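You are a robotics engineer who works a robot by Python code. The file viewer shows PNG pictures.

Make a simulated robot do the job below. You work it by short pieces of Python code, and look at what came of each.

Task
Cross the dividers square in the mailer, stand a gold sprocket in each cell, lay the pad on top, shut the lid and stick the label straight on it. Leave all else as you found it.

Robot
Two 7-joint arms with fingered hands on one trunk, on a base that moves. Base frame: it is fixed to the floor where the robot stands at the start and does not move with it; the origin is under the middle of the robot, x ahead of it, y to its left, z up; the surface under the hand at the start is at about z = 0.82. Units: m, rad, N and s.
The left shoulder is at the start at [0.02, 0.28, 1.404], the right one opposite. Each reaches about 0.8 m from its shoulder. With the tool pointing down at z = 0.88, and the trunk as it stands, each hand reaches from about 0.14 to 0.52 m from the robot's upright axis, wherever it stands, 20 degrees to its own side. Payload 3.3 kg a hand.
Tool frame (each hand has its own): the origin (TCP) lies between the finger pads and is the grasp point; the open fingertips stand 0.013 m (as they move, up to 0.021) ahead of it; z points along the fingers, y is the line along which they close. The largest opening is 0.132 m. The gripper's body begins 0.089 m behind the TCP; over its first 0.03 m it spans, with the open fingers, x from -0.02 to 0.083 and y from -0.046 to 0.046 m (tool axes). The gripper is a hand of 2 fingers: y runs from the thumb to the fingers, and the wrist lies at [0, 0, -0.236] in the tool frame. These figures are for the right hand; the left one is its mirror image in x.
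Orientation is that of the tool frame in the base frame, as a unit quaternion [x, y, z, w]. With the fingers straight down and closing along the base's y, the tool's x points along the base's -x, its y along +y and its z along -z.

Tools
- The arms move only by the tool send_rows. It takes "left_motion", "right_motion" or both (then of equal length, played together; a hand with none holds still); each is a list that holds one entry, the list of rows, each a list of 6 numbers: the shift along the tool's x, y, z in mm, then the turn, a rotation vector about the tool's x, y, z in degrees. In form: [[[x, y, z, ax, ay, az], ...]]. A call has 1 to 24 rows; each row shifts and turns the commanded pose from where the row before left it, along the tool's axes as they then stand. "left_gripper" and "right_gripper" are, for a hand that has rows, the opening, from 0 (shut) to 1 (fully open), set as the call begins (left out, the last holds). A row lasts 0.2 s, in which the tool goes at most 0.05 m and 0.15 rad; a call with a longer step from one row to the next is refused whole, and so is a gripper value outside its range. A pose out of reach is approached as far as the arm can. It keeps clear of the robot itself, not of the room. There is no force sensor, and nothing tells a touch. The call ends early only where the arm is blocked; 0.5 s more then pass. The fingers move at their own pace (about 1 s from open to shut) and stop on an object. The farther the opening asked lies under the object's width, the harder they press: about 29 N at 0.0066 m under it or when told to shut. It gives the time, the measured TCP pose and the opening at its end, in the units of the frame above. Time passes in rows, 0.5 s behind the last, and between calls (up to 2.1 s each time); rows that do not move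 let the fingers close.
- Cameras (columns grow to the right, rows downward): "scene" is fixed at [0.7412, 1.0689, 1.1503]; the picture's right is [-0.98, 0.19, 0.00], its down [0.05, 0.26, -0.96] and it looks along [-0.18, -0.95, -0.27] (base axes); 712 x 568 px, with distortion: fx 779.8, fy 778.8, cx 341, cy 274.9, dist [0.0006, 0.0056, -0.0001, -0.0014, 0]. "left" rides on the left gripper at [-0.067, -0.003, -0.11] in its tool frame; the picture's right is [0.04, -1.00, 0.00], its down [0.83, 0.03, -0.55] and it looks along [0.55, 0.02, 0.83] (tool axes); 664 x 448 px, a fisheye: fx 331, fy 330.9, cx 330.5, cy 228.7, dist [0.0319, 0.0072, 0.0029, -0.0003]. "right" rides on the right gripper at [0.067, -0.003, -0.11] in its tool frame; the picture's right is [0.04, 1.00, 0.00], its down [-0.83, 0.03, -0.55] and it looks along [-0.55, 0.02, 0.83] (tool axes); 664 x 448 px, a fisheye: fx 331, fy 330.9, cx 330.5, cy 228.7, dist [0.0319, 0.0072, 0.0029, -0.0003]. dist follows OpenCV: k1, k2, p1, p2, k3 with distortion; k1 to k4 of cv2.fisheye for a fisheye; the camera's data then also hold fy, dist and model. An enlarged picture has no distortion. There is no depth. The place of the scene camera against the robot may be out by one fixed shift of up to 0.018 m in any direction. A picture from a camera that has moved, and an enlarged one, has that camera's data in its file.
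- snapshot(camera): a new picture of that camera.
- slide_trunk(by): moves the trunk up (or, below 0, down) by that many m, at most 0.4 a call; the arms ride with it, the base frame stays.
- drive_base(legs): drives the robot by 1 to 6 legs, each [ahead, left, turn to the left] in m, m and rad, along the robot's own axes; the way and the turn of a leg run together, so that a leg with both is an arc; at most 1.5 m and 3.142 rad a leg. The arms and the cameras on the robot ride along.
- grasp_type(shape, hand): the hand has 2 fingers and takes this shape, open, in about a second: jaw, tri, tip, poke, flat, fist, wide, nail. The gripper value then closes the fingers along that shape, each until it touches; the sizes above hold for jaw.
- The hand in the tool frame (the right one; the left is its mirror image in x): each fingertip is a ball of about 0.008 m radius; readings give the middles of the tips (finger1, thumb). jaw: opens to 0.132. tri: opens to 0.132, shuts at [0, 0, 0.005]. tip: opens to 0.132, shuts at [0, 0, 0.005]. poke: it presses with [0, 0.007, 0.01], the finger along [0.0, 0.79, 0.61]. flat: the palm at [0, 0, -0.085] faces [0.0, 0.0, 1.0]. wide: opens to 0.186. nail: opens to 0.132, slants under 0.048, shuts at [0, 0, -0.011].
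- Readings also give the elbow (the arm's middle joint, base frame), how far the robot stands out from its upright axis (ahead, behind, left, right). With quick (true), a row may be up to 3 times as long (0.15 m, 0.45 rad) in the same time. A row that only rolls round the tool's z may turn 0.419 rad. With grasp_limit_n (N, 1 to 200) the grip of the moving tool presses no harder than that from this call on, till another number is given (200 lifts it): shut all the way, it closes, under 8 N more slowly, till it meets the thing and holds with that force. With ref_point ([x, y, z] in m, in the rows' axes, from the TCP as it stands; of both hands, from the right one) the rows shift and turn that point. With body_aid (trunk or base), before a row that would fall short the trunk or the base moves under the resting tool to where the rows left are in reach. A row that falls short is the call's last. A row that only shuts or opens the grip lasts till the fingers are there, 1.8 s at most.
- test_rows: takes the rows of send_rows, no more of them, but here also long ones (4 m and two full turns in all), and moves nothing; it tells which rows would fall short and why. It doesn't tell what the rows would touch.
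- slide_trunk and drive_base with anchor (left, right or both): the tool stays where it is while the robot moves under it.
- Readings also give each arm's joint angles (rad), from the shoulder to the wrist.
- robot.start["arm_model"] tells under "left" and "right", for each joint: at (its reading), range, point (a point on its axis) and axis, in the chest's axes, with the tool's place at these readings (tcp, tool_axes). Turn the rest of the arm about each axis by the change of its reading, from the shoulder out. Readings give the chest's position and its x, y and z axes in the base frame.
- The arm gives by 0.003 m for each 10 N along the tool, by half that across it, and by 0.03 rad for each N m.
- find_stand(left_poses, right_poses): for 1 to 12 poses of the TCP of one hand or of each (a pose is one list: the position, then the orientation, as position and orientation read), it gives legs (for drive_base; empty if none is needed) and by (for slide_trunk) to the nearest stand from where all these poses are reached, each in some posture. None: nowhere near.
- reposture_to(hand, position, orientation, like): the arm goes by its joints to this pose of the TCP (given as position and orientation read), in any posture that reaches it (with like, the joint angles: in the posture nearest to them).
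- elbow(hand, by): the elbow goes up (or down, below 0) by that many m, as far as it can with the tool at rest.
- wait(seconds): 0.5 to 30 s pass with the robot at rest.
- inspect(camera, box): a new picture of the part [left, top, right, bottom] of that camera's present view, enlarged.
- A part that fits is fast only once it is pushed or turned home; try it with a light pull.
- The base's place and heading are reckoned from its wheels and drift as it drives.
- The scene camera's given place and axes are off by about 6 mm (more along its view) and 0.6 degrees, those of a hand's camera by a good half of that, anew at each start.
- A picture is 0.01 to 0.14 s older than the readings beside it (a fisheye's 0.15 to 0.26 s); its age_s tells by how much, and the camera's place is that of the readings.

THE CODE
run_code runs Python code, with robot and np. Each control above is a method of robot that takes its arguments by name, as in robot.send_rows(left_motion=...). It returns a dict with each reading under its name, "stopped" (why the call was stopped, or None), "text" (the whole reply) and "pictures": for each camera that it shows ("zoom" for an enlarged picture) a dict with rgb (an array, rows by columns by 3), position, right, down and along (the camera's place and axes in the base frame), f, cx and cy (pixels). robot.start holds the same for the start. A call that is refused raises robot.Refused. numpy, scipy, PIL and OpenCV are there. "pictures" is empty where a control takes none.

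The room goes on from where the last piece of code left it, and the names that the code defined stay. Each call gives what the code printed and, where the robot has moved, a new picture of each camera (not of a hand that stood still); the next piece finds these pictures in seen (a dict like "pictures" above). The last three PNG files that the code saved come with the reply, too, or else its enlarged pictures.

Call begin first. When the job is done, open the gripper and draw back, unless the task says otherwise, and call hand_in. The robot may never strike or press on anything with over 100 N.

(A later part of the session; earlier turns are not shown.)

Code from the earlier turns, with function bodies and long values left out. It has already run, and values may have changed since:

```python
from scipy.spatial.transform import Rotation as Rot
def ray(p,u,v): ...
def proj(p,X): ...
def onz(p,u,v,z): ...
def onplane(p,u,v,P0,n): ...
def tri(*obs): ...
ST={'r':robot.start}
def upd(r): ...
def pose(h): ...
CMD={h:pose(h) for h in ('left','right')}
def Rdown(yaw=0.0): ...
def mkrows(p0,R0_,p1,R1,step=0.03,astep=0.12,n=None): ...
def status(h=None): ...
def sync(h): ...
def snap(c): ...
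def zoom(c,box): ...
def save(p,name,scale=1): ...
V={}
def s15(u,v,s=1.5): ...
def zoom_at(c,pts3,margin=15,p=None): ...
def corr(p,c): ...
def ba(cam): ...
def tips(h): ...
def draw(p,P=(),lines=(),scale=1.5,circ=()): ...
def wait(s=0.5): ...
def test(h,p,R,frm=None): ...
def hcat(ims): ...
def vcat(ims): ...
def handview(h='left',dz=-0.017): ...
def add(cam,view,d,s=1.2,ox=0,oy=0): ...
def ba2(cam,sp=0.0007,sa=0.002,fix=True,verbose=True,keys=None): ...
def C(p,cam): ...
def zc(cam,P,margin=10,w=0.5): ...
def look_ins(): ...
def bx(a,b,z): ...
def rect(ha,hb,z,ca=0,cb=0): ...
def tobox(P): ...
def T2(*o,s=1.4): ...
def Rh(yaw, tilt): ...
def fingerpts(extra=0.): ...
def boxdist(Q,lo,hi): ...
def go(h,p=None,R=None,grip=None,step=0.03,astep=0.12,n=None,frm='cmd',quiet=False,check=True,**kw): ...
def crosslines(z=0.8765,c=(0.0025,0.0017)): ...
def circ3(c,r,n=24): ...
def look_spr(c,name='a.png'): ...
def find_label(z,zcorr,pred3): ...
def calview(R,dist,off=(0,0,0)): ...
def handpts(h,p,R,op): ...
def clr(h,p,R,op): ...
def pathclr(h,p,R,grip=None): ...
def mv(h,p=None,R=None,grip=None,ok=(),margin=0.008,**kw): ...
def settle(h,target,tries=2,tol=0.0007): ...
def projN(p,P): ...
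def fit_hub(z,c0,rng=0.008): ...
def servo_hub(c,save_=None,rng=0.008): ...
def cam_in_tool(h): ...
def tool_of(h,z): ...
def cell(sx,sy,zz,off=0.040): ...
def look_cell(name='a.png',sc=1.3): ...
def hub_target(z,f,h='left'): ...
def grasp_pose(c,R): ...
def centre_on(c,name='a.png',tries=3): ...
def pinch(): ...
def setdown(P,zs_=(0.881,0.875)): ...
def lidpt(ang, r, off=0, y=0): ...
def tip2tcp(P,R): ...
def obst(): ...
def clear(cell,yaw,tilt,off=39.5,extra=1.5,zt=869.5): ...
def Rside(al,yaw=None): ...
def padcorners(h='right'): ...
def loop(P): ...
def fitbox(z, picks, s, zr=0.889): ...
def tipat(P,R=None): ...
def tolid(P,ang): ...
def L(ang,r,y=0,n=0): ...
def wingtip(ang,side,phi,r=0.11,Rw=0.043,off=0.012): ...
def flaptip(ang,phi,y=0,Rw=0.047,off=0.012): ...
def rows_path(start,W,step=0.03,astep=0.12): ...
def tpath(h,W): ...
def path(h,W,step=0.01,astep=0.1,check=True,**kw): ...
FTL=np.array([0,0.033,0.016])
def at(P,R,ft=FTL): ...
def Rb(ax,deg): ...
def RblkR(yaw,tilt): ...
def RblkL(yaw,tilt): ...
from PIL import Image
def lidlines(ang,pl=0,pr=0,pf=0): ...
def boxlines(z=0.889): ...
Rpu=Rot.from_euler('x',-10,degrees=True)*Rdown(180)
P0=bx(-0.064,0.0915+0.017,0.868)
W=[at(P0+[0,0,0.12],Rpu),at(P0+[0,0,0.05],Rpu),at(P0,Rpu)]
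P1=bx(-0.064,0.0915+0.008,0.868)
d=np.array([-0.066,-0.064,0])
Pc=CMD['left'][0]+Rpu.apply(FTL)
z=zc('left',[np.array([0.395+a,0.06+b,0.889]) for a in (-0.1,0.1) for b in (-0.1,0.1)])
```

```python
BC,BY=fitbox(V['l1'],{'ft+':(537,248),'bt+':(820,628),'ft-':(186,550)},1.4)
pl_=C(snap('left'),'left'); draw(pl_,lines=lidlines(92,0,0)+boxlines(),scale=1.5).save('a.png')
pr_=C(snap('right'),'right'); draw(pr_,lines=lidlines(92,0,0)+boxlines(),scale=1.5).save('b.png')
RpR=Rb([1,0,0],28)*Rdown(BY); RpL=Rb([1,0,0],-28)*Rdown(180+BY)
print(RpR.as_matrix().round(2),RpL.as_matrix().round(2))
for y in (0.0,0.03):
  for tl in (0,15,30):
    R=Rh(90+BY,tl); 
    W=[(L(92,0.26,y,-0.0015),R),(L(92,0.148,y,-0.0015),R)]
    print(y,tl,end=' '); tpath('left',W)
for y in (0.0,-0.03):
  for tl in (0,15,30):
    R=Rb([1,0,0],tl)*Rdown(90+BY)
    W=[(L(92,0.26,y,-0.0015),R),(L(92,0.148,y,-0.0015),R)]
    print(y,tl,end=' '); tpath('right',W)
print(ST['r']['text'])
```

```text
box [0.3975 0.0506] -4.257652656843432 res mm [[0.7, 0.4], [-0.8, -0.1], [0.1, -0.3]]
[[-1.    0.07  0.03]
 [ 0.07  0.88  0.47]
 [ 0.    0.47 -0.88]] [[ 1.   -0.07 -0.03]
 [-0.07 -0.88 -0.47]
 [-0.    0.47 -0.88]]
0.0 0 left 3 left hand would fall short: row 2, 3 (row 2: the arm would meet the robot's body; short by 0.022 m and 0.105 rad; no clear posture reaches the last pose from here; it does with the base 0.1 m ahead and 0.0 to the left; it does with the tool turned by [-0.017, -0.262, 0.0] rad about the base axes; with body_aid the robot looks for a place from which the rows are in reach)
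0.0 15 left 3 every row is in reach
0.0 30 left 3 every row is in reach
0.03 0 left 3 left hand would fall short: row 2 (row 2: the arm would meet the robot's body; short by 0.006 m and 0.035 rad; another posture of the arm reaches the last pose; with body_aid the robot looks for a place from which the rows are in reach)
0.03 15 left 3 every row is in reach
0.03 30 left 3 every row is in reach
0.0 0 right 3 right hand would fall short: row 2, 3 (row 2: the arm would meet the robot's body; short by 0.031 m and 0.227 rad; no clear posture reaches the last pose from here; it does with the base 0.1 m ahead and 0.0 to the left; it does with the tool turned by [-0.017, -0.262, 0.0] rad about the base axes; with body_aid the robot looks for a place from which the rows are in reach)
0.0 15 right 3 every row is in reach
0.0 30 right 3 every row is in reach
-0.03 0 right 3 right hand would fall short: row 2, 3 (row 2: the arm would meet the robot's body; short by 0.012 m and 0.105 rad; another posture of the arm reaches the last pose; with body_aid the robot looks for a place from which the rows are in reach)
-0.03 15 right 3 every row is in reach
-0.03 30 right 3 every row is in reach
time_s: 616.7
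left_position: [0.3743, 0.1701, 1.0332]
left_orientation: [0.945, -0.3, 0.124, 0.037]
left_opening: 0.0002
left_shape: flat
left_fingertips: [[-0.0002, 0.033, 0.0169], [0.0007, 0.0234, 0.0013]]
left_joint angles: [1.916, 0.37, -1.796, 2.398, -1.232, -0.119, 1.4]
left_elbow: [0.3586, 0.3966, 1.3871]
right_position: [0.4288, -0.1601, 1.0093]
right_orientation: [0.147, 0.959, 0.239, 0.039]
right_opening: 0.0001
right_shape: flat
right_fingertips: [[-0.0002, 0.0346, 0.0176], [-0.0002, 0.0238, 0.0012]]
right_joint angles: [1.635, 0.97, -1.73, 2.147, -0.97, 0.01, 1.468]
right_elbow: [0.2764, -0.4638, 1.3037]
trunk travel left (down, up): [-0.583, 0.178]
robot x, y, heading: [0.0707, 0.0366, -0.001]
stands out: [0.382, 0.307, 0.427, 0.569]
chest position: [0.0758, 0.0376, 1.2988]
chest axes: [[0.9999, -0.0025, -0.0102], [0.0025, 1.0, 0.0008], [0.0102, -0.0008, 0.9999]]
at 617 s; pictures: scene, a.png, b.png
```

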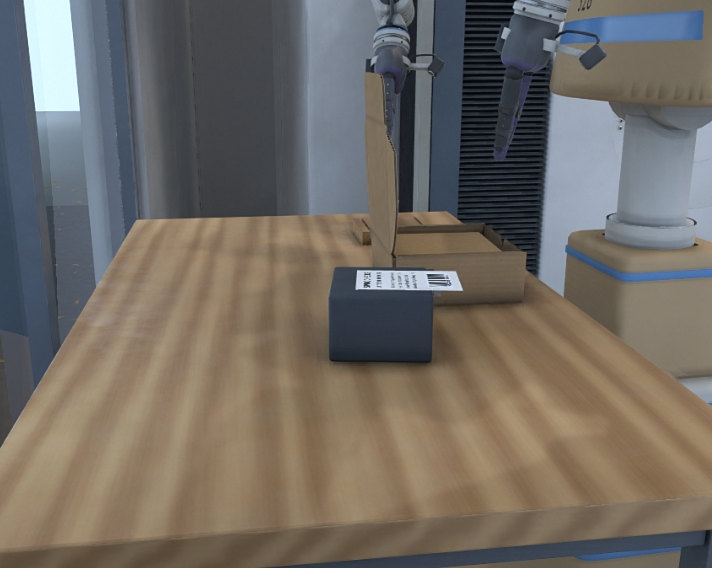

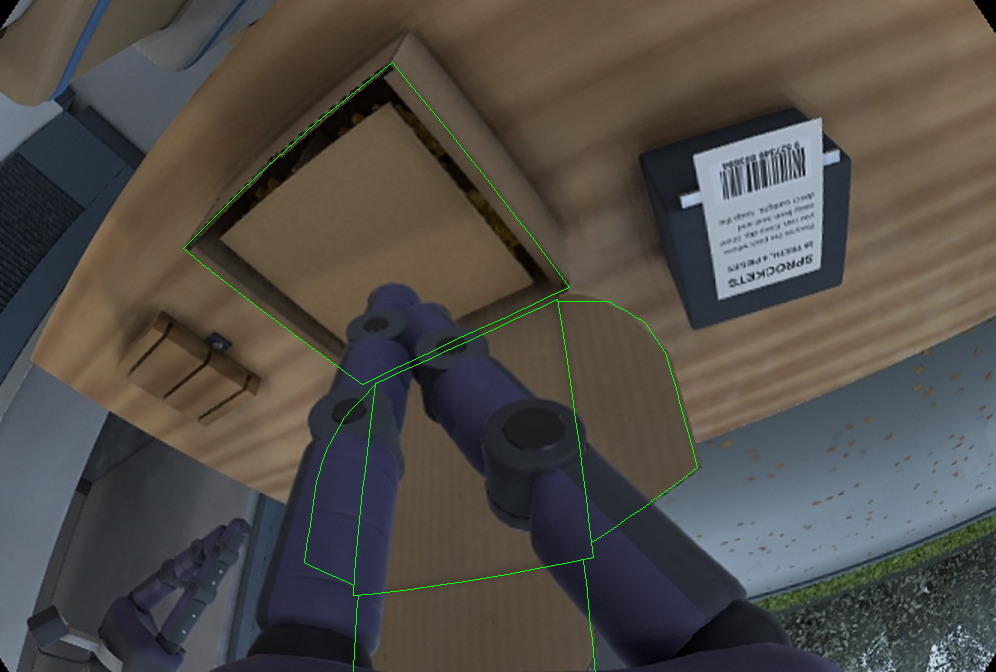

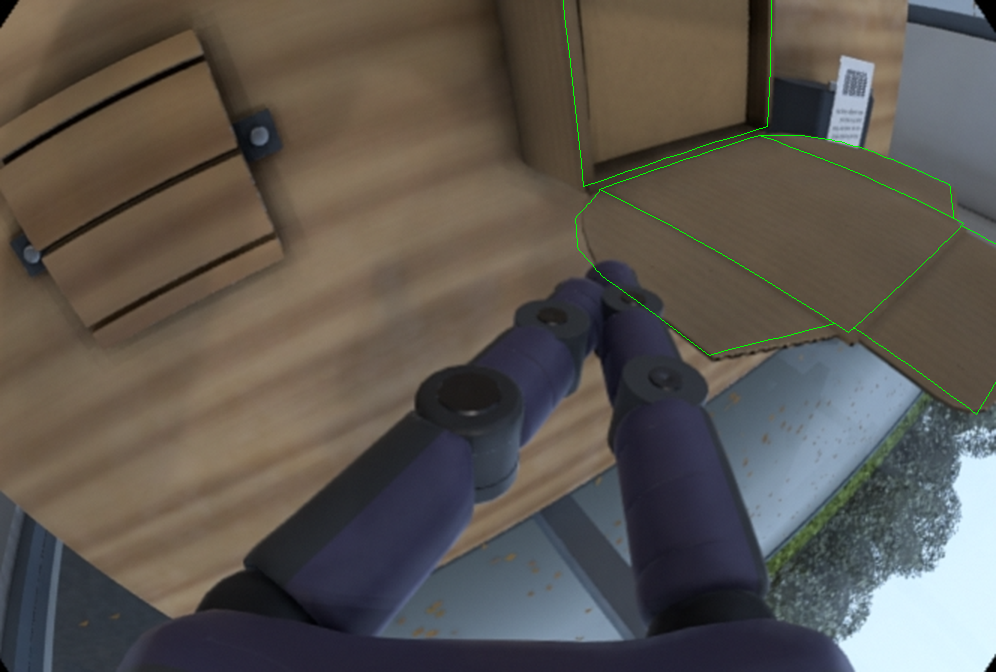

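```python
LID=92
upd(robot.grasp_type(shape='jaw',hand='left'))
RH=Rh(90+BY,15)
mv('left',bx(-0.02,0.10,1.10),Rh(180-35,15),grip=0.4)
mv('left',bx(0.0,0.08,1.16),RH,grip=0.4)
Ptop=L(92,0.26,0.0,-0.0015)
mv('left',Ptop,RH)
wait(0.5)
pl_=C(snap('left'),'left'); draw(pl_,P=[L(92,0.152,0,0),L(92,0.224,0,0)],lines=lidlines(92,0,0)+boxlines(),scale=1.5).save('a.png')
z2=zoom('scene',[230,0,540,280]); Image.fromarray(z2['rgb']).save('b.png')
```

```text
left p [0.3826 0.1519 1.0983] err mm [-2.4  0.1 -1.7] aerr [ 0.3 -0.  -0.2] open 0.0834 t 618.7 stopped None
left p [0.4029 0.1302 1.1583] err mm [-0.6 -0.1 -1.7] aerr [ 0.4 -0.  -0.2] open 0.0524 t 621.4 stopped None
left p [0.4944 0.0426 1.1499] err mm [-3.4 -0.5  0.2] aerr [ 0.1  0.2 -0.1] open 0.0524 t 623.1 stopped None
at 624 s; pictures: scene, left, a.png, b.png
```

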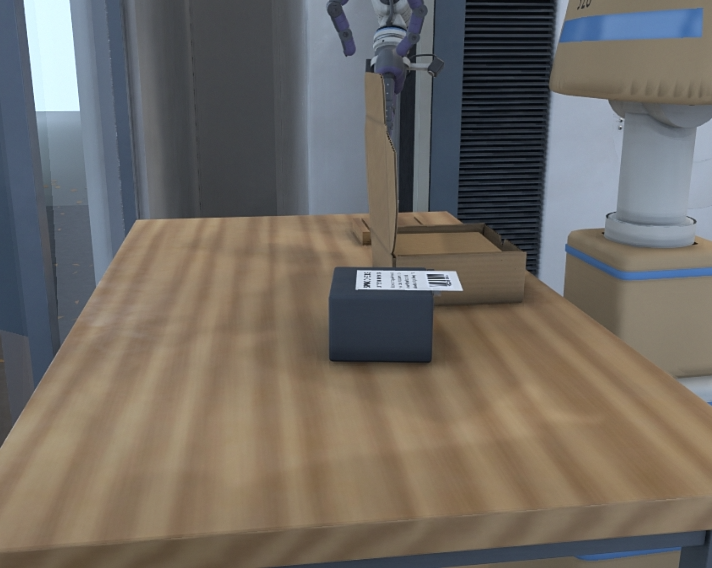

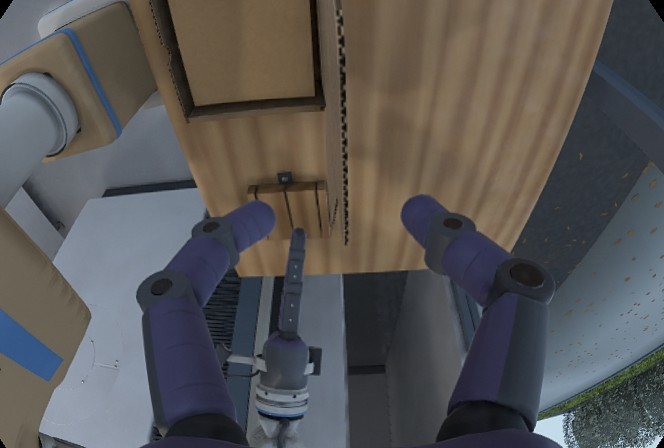

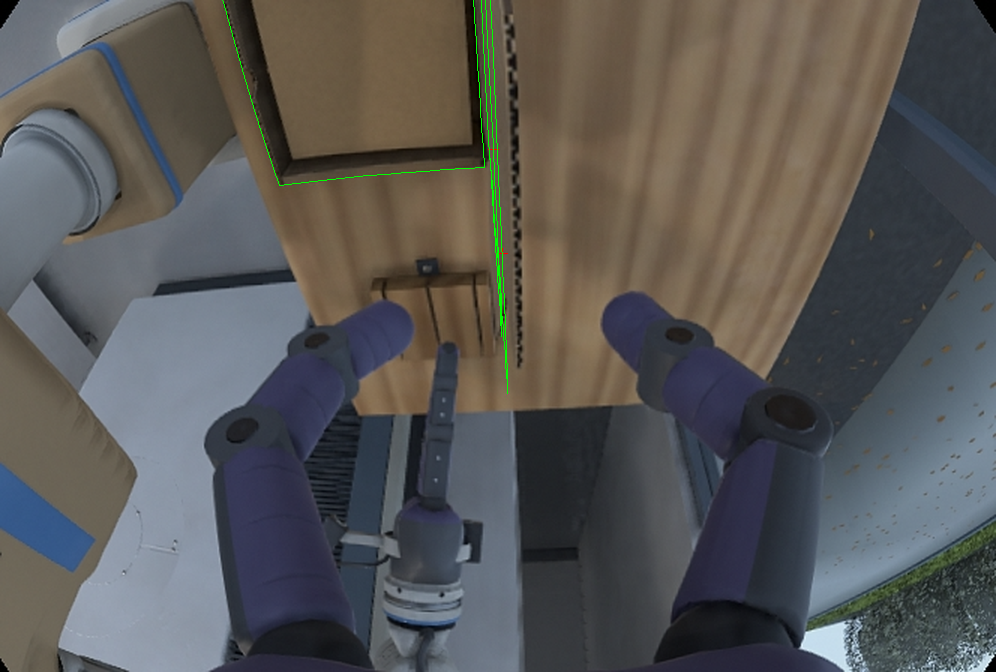

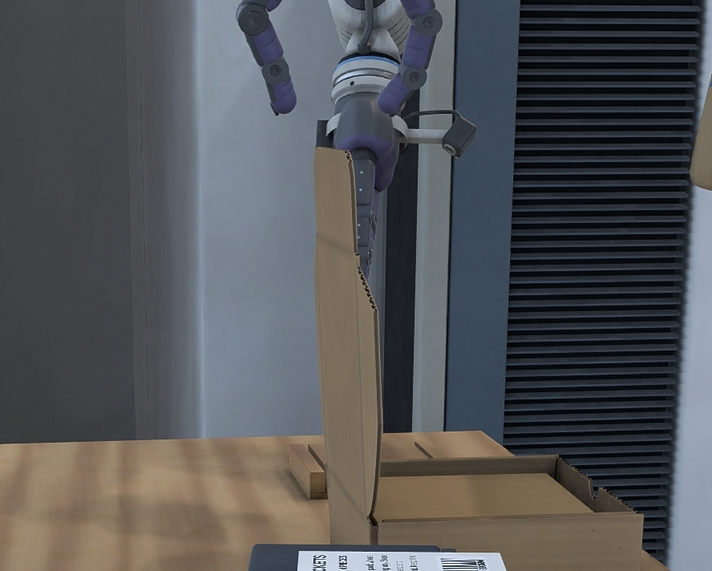

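```python
go('left',L(92.3,0.24,0.018,-0.0015),RH,step=0.02)
go('left',L(92.3,0.168,0.018,-0.0015),RH,step=0.012)
wait(0.5)
z2=zoom('scene',[290,10,470,154]); Image.fromarray(z2['rgb']).save('b.png')
```

```text
left p [0.4967 0.0602 1.1293] err mm [-3.  -0.8 -0.3] aerr [ 0.   0.1 -0.1] open 0.0524 t 624.4 stopped None
left p [0.4952 0.06   1.0545] err mm [-1.6 -1.2 -3.2] aerr [ 0.1  0.2 -0.1] open 0.0524 t 626.1 stopped None
at 627 s; pictures: scene, left, b.png
```

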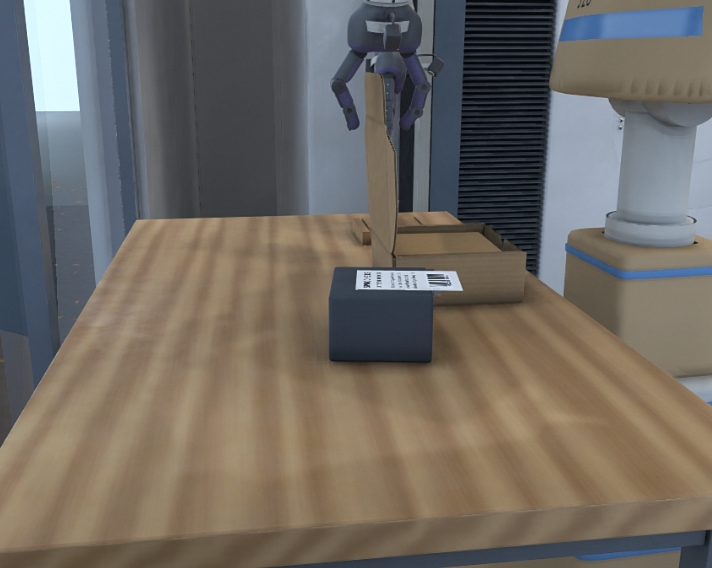

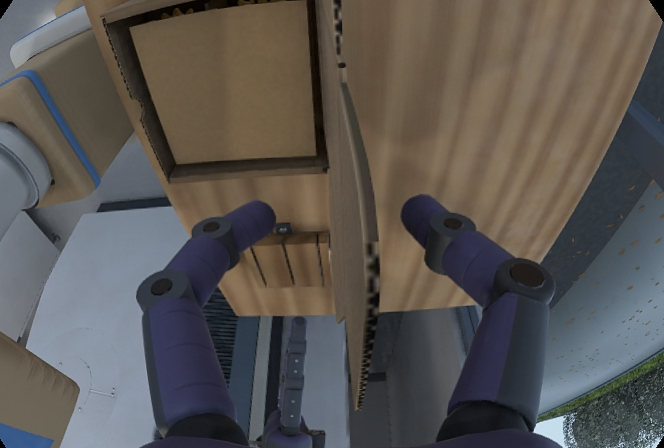

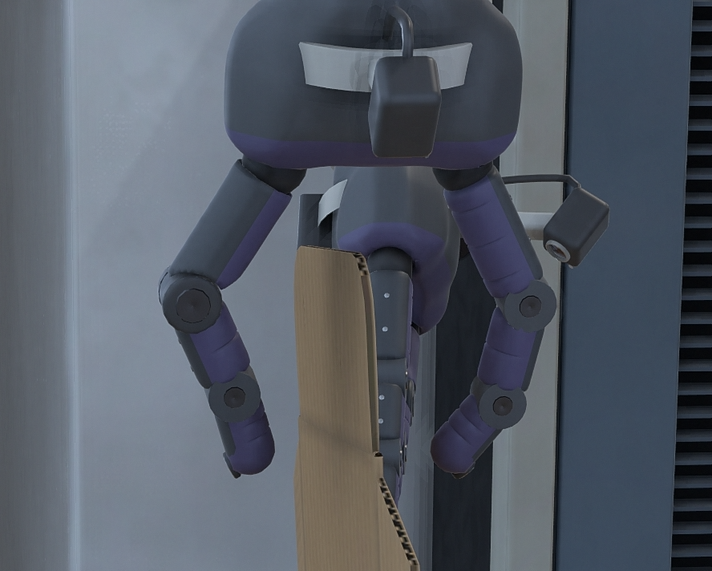

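```python
go('left',L(92.6,0.152,0.018,-0.0015),RH,step=0.008)
upd(robot.send_rows(left_motion=[[[0,0,0,0,0,0]]],left_gripper=0.0,grasp_limit_n=25))
wait(0.5); status('left')
p0=pose('left')[0]
go('left',CMD['left'][0]+[0,0,-0.004],n=2)
wait(0.5); status('left'); print(pose('left')[0]-p0)
z2=zoom('scene',[290,10,470,154]); Image.fromarray(z2['rgb']).save('b.png')
```

```text
left p [0.4954 0.0618 1.0394] err mm [-1.6  0.6 -2.2] aerr [ 0.1  0.2 -0.1] open 0.0524 t 627.4 stopped None
left p [0.4969 0.0616 1.0383] err mm [-0.1  0.4 -3.3] aerr [ 0.1  0.2 -0.1] open 0.0001 t 631.4 stopped None
left p [0.4965 0.0622 1.0376] err mm [-0.5  1.  -0. ] aerr [ 0.   0.1 -0.1] open 0.0001 t 632.0 stopped None
left p [0.4964 0.0622 1.0376] err mm [-0.6  1.  -0. ] aerr [ 0.   0.1 -0.1] open 0.0001 t 632.5 stopped None
[-0.0005  0.0006 -0.0007]
at 633 s; pictures: scene, left, b.png
```

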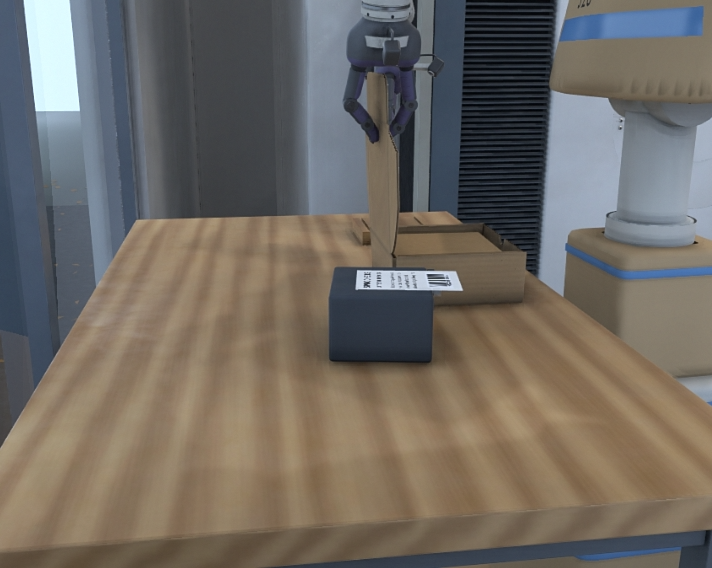

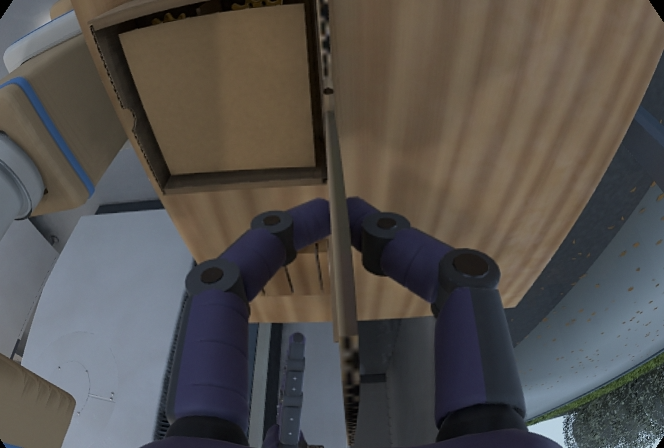

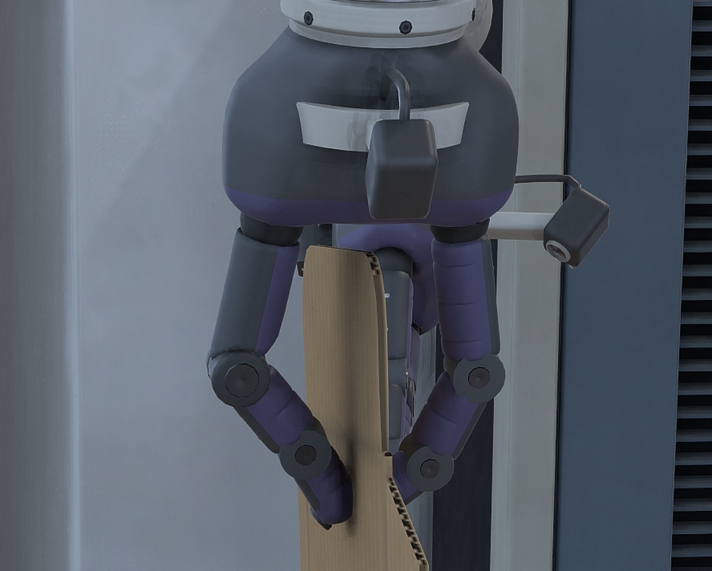

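```python
go('left',CMD['left'][0]+[0,0,-0.0015],n=1,quiet=True)
LA=92.3
print(tobox(tips('right')[0]))
W=[at(bx(0.06,-0.185,1.0),RpR),at(wingtip(LA,-1,0,Rw=0.10,off=0.035),RpR),at(wingtip(LA,-1,0,Rw=0.045,off=0.028),RpR)]
path('right',W,step=0.02)
W=[at(wingtip(LA,-1,ph,Rw=0.045),RpR) for ph in (0,15,30,45,55)]
path('right',W,step=0.007)
wait(0.5); status('left')
pl_=C(snap('left'),'left'); draw(pl_,lines=lidlines(LA,0,55)+boxlines(),scale=1.5).save('b.png')
pr_=C(snap('right'),'right'); draw(pr_,lines=lidlines(LA,0,55)+boxlines(),scale=1.5).save('c.png')
```

```text
[ 0.0558 -0.1701  1.0101]
right 3 every row is in reach
right p [ 0.5092 -0.1203  0.9973] err mm [ 1.6 -0.3 -0. ] aerr [ 0.  -0.1 -0. ] open 0.0001 t 635.3 stopped None
right 5 every row is in reach
right p [ 0.4536 -0.1077  0.9998] err mm [ 3.1 -1.3  0.2] aerr [-0.1 -0.3 -0.3] open 0.0001 t 637.8 stopped None
left p [0.4953 0.0613 1.0368] err mm [-1.7  0.1  0.7] aerr [ 0.   0.1 -0.1] open 0.0002 t 638.3 stopped None
at 638 s; pictures: scene, right, b.png, c.png
```

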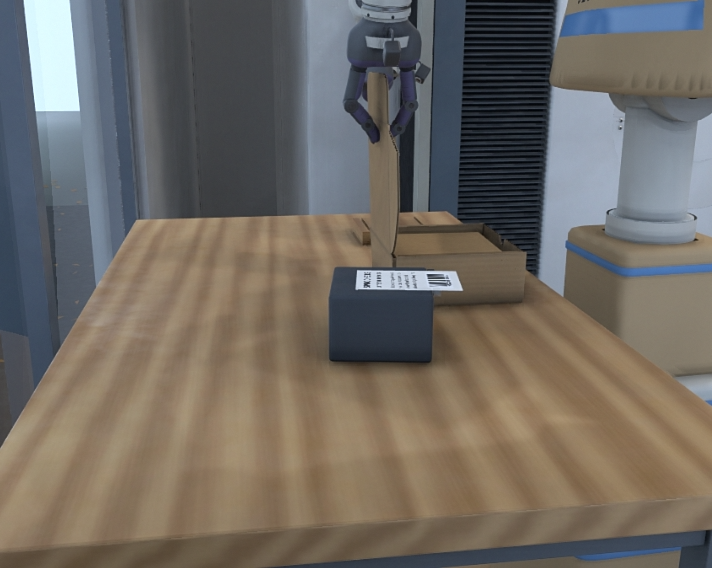

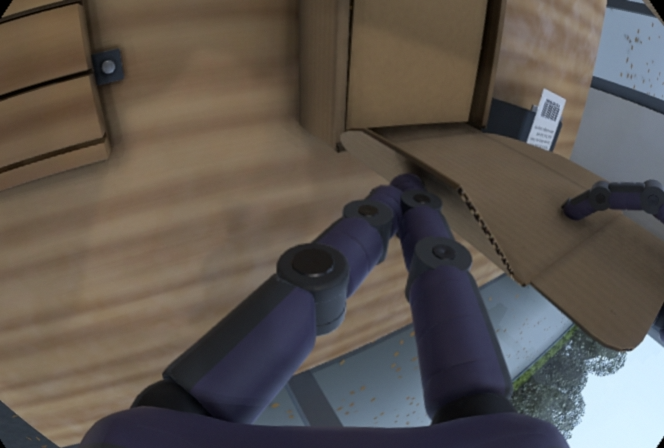

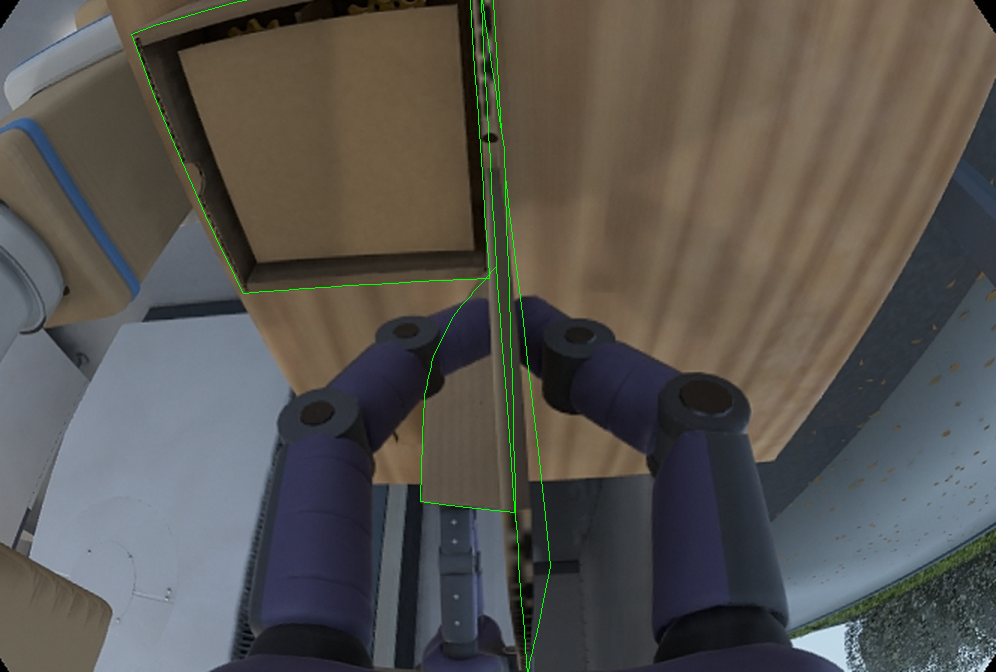

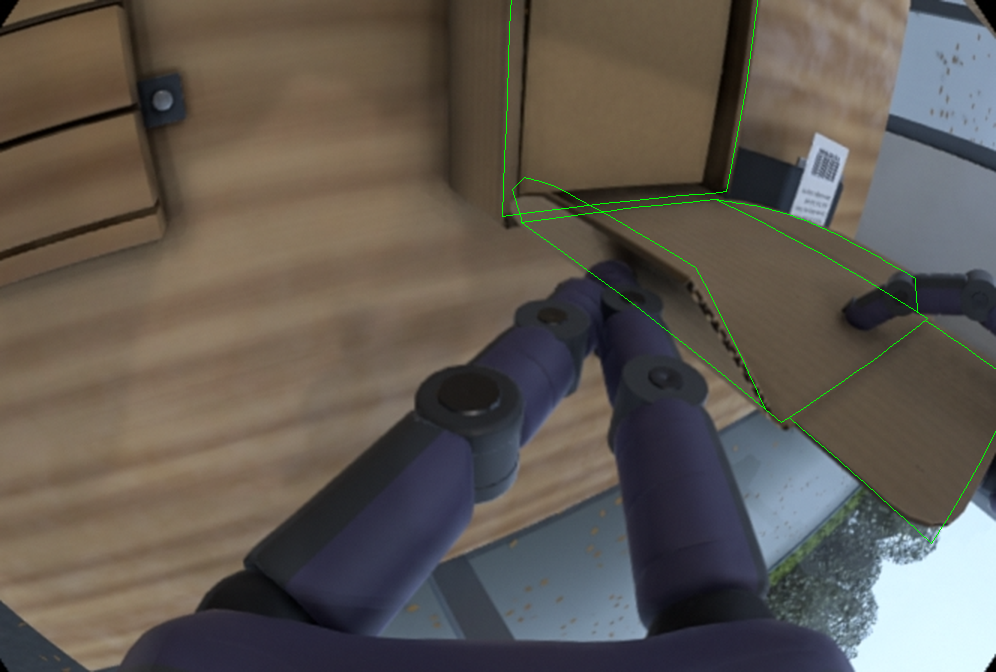

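```python
W=[at(wingtip(LA,-1,ph,Rw=0.044),RpR) for ph in (70,85,95,105)]
path('right',W,step=0.007)
wait(0.5)
pr_=C(snap('right'),'right'); draw(pr_,lines=lidlines(LA,0,105)+boxlines(),scale=1.5).save('a.png')
W=[at(wingtip(LA,-1,ph,Rw=0.044),RpR) for ph in (95,85,75)]+[at(wingtip(LA,-1,75,Rw=0.05,off=0.025),RpR)]
path('right',W,step=0.008)
wait(0.5)
pr_=C(snap('right'),'right'); draw(pr_,lines=lidlines(LA,0,85)+boxlines(),scale=1.5).save('b.png')
```

```text
right 4 every row is in reach
right p [ 0.4378 -0.0694  1.0001] err mm [ 0.3  0.5 -0.2] aerr [-0.2  0.  -0.1] open 0.0001 t 640.3 stopped None
right 4 every row is in reach
right p [ 0.4396 -0.1059  1.0006] err mm [1.  1.1 0.5] aerr [ 0.  -0.1 -0.1] open 0.0001 t 642.7 stopped None
at 643 s; pictures: scene, right, a.png, b.png
```

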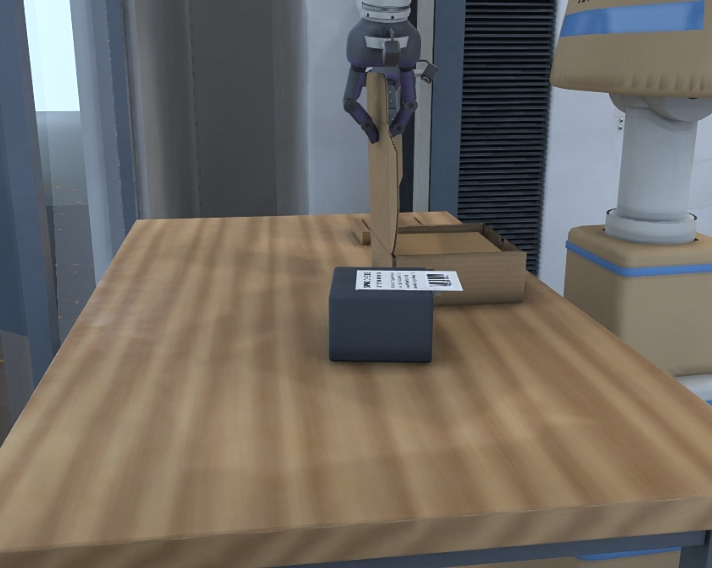

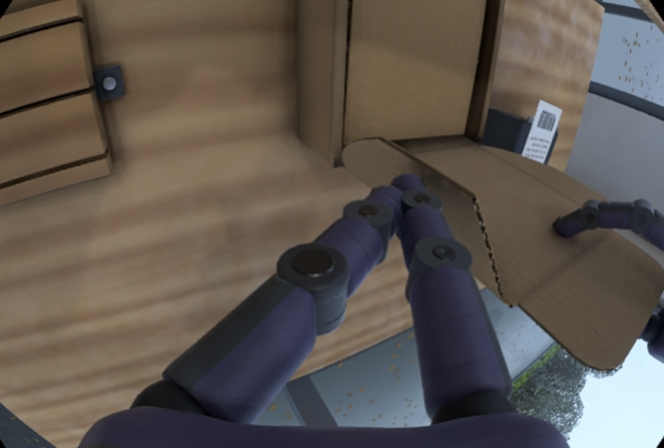

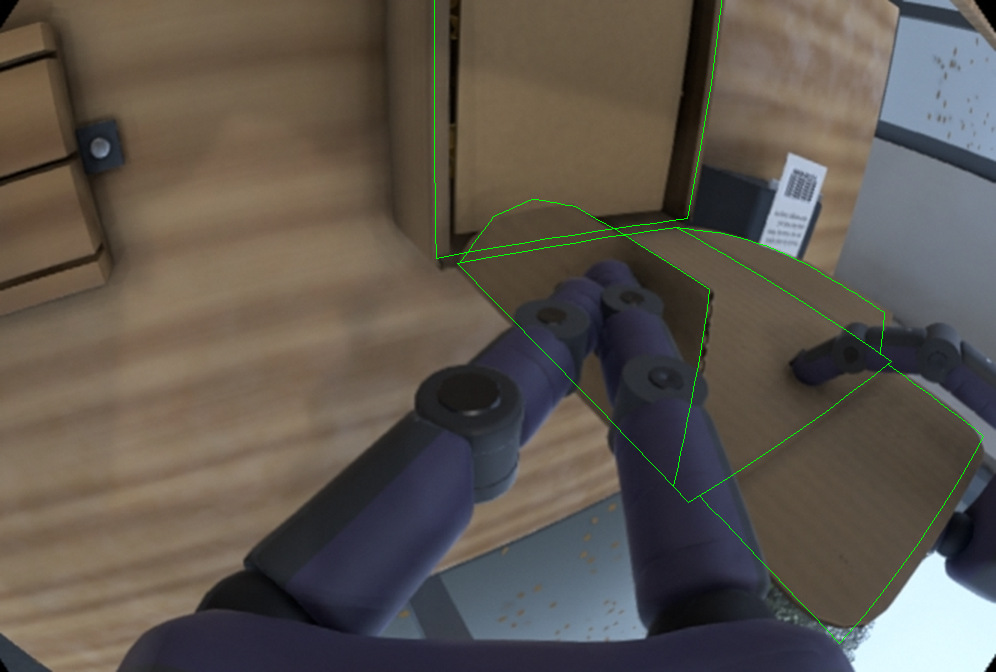

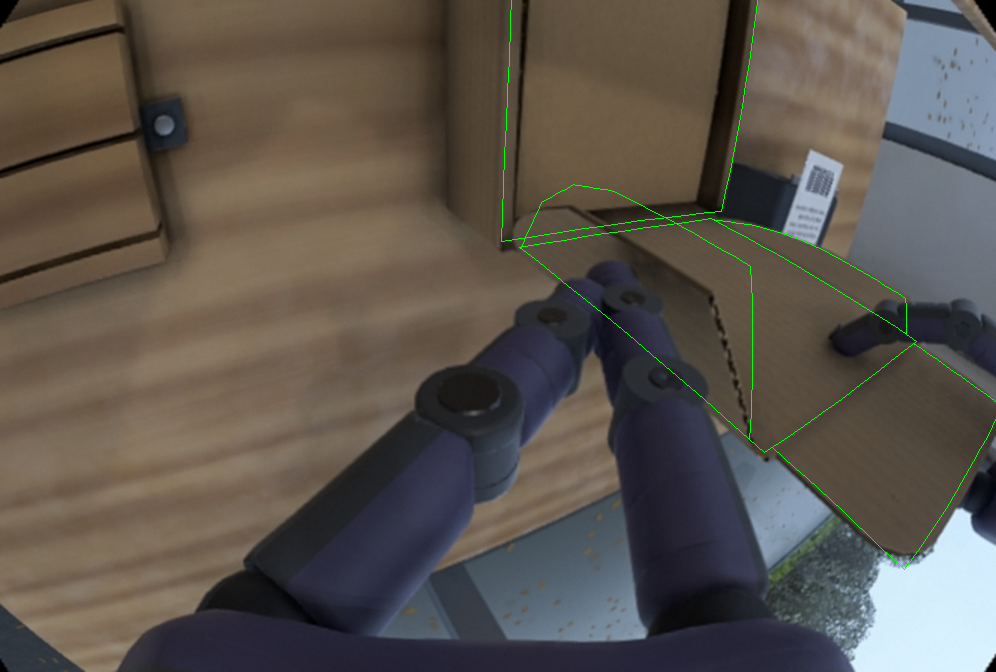

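```python
W=[at(wingtip(LA,-1,50,Rw=0.06,off=0.035),RpR)]
path('right',W,step=0.008)
wait(1.0)
pr_=C(snap('right'),'right'); V['r2']=pr_
ls=[]
for ph in (40,50,60,70): ls+=lidlines(LA,0,ph)[9:14]
draw(pr_,lines=ls+boxlines(),scale=1.5).save('b.png')
```

```text
right 1 every row is in reach
right p [ 0.4559 -0.1367  0.9995] err mm [ 1.1 -0.2  0.1] aerr [ 0.  -0.1 -0. ] open 0.0001 t 644.6 stopped None
at 646 s; pictures: scene, right, b.png
```

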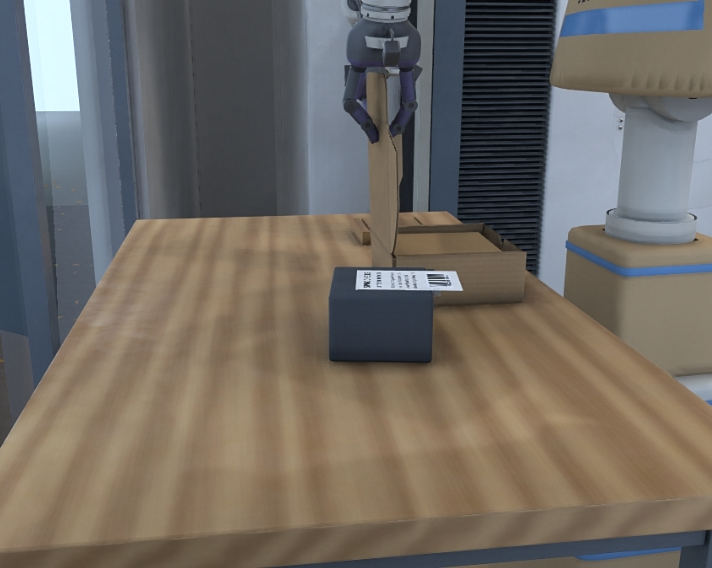

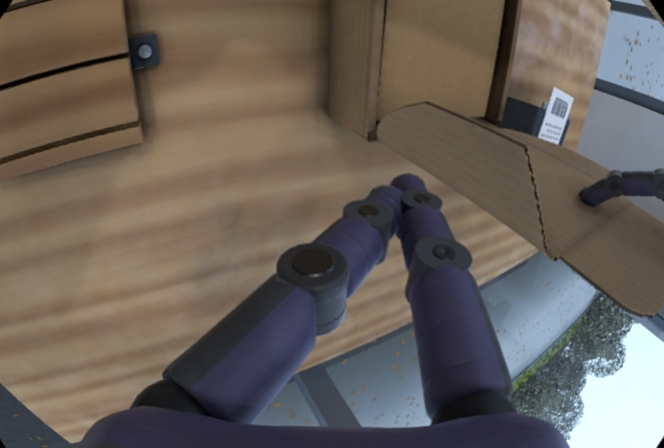

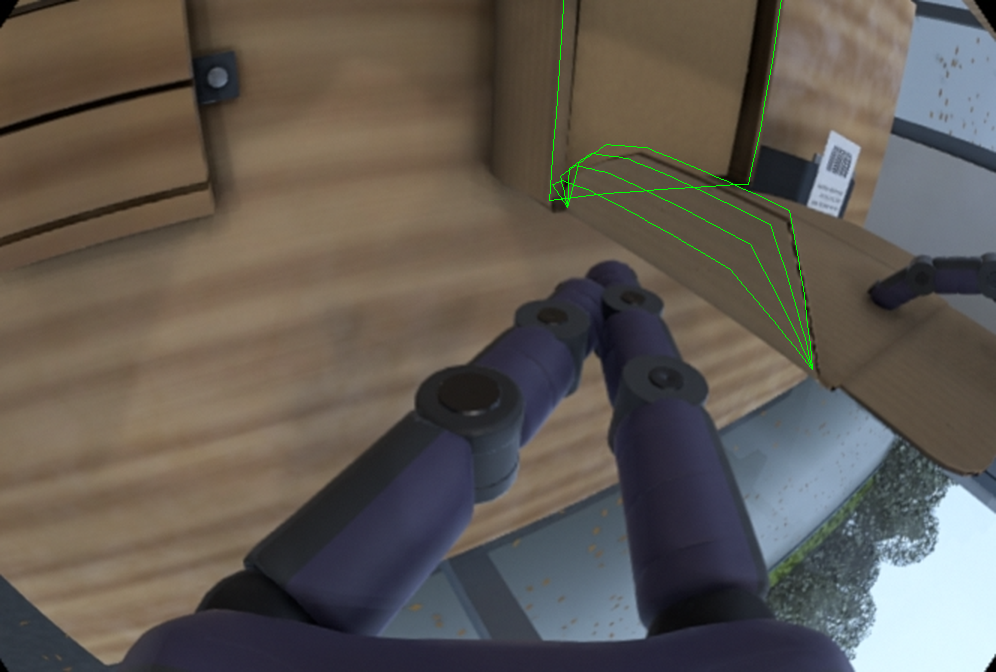

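```python
def wingang(p,side,px,ang,r=0.136,w=0.056):
    best=[]
    for ph in np.arange(0,150,0.5):
        f=np.radians(ph); P=L(ang,r,side*(0.0803+w*np.cos(f)+0.0015*np.sin(f)),w*np.sin(f)-0.0015*np.cos(f))
        best.append((np.linalg.norm(proj(p,P)-px),ph))
    return min(best)
print(wingang(V['r2'],-1,np.array(s15(787,217,1.5)),LA))
W=[at(wingtip(LA,-1,60,Rw=0.045,off=0.015),RpR)]+[at(wingtip(LA,-1,ph,Rw=0.044),RpR) for ph in (75,90,100,110,116,122)]
path('right',W,step=0.008)
wait(0.5)
pr_=C(snap('right'),'right'); draw(pr_,lines=lidlines(LA,0,122)+boxlines(),scale=1.5).save('a.png')
W=[at(wingtip(LA,-1,ph,Rw=0.044),RpR) for ph in (110,95,80)]+[at(wingtip(LA,-1,50,Rw=0.06,off=0.035),RpR)]
path('right',W,step=0.01)
wait(1.0)
pr_=C(snap('right'),'right'); V['r2']=pr_
ls=[]
for ph in (70,80,90): ls+=lidlines(LA,0,ph)[9:14]
draw(pr_,lines=ls+boxlines(),scale=1.5).save('b.png')
```

```text
(np.float64(2.8429478503942427), np.float64(69.0))
right 7 every row is in reach
right p [ 0.4398 -0.0564  1.0002] err mm [-0.6  0.3  0. ] aerr [ 0. -0.  0.] open 0.0001 t 648.4 stopped None
right 4 every row is in reach
right p [ 0.4553 -0.137   1.0028] err mm [ 0.5 -0.5  3.4] aerr [ 0.  -0.1 -0.1] open 0.0001 t 651.4 stopped None
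at 652 s; pictures: scene, a.png, b.png
```

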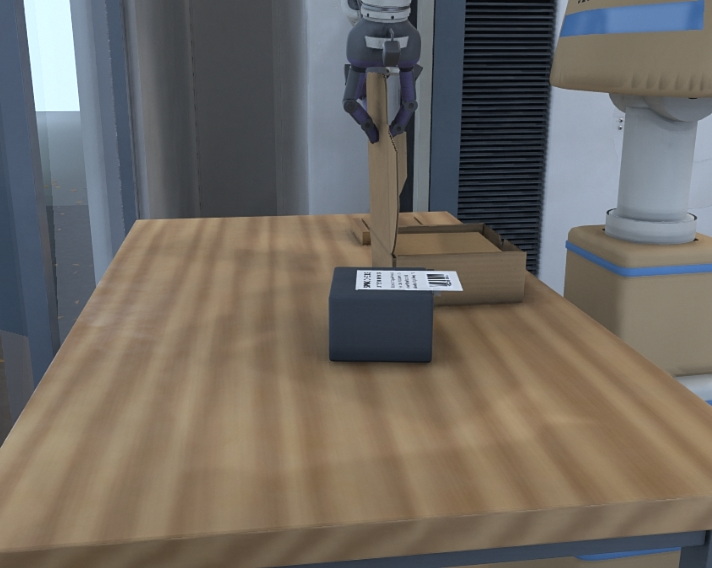

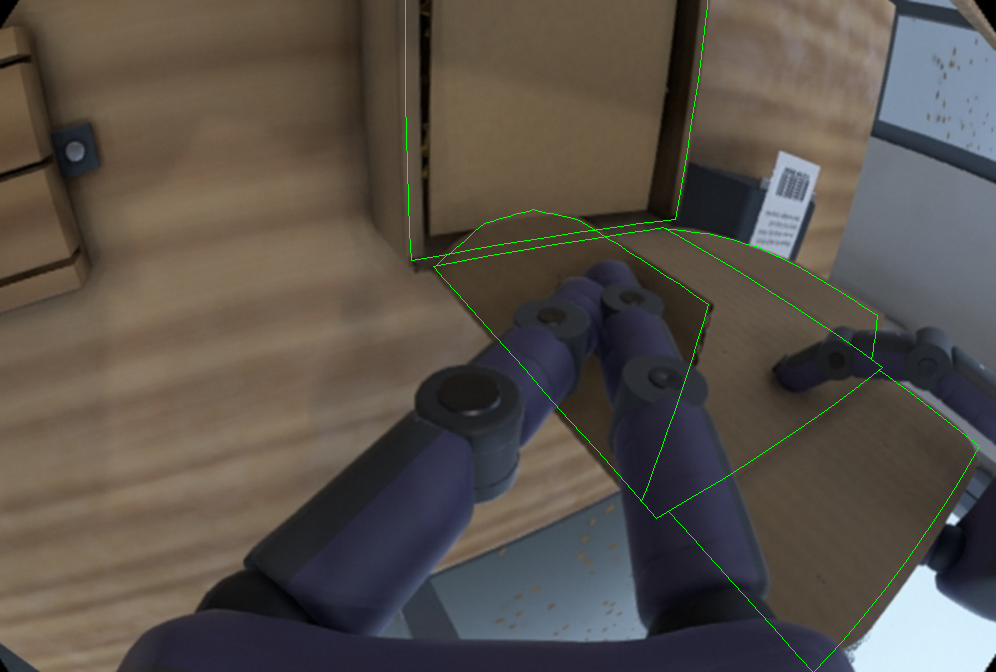

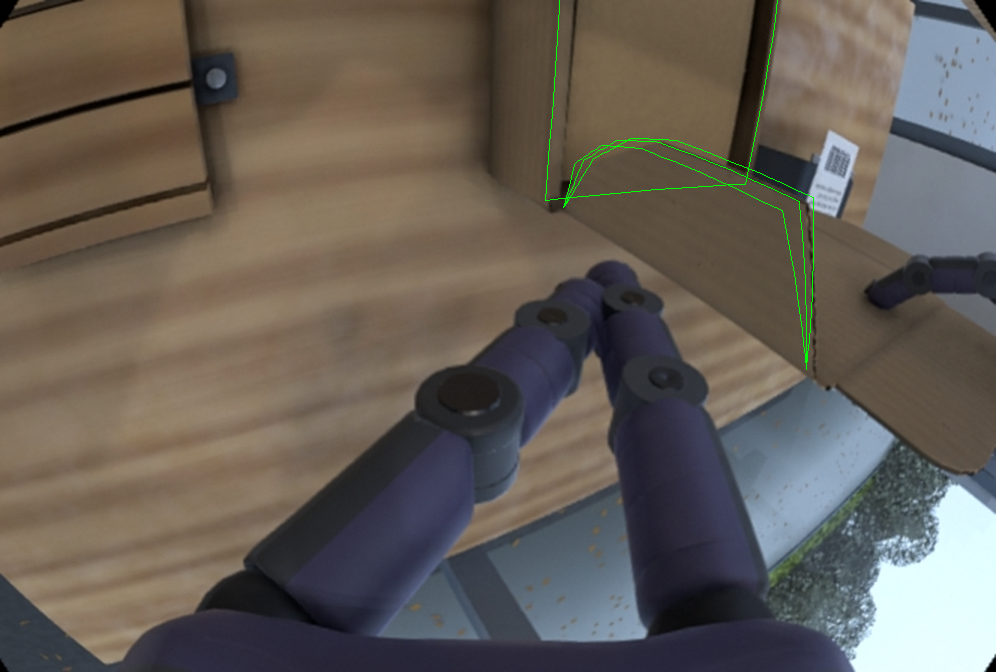

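```python
def campose(h,Pc,R):
    off=np.array([0.067 if h=='right' else -0.067,-0.003,-0.11]); return (np.asarray(Pc)-R.apply(off),R)
Rv=Rb([1,0,0],10)*Rdown(BY-50)
W=[campose('right',bx(-0.075,-0.0825,1.10),Rv)]
print(tobox(W[0][0]),tobox(W[0][0]+Rv.apply(FTL)))
path('right',[at(bx(0.0,-0.15,1.0),RpR)]+W,step=0.02)
z=zc('right',[L(92,r,-0.082,n) for r in (0,0.16) for n in (0,0.056)],margin=25); V['r3']=z
print(tobox(z['position']))
draw(z,scale=1.4).save('a.png')
ls=[]
for ph in (80,90): ls+=lidlines(LA,0,ph)[9:14]
draw(z,lines=ls+boxlines(),scale=1.4).save('b.png')
```

```text
[-0.0296 -0.112   0.9831] [-0.0044 -0.0884  0.971 ]
right 2 every row is in reach
right p [ 0.3598 -0.058   0.9836] err mm [0.1 1.  0.5] aerr [-0.1 -0.  -0.4] open 0.0001 t 655.6 stopped None
[-0.0722 -0.0843  1.1067]
at 656 s; pictures: scene, right, a.png, b.png
```

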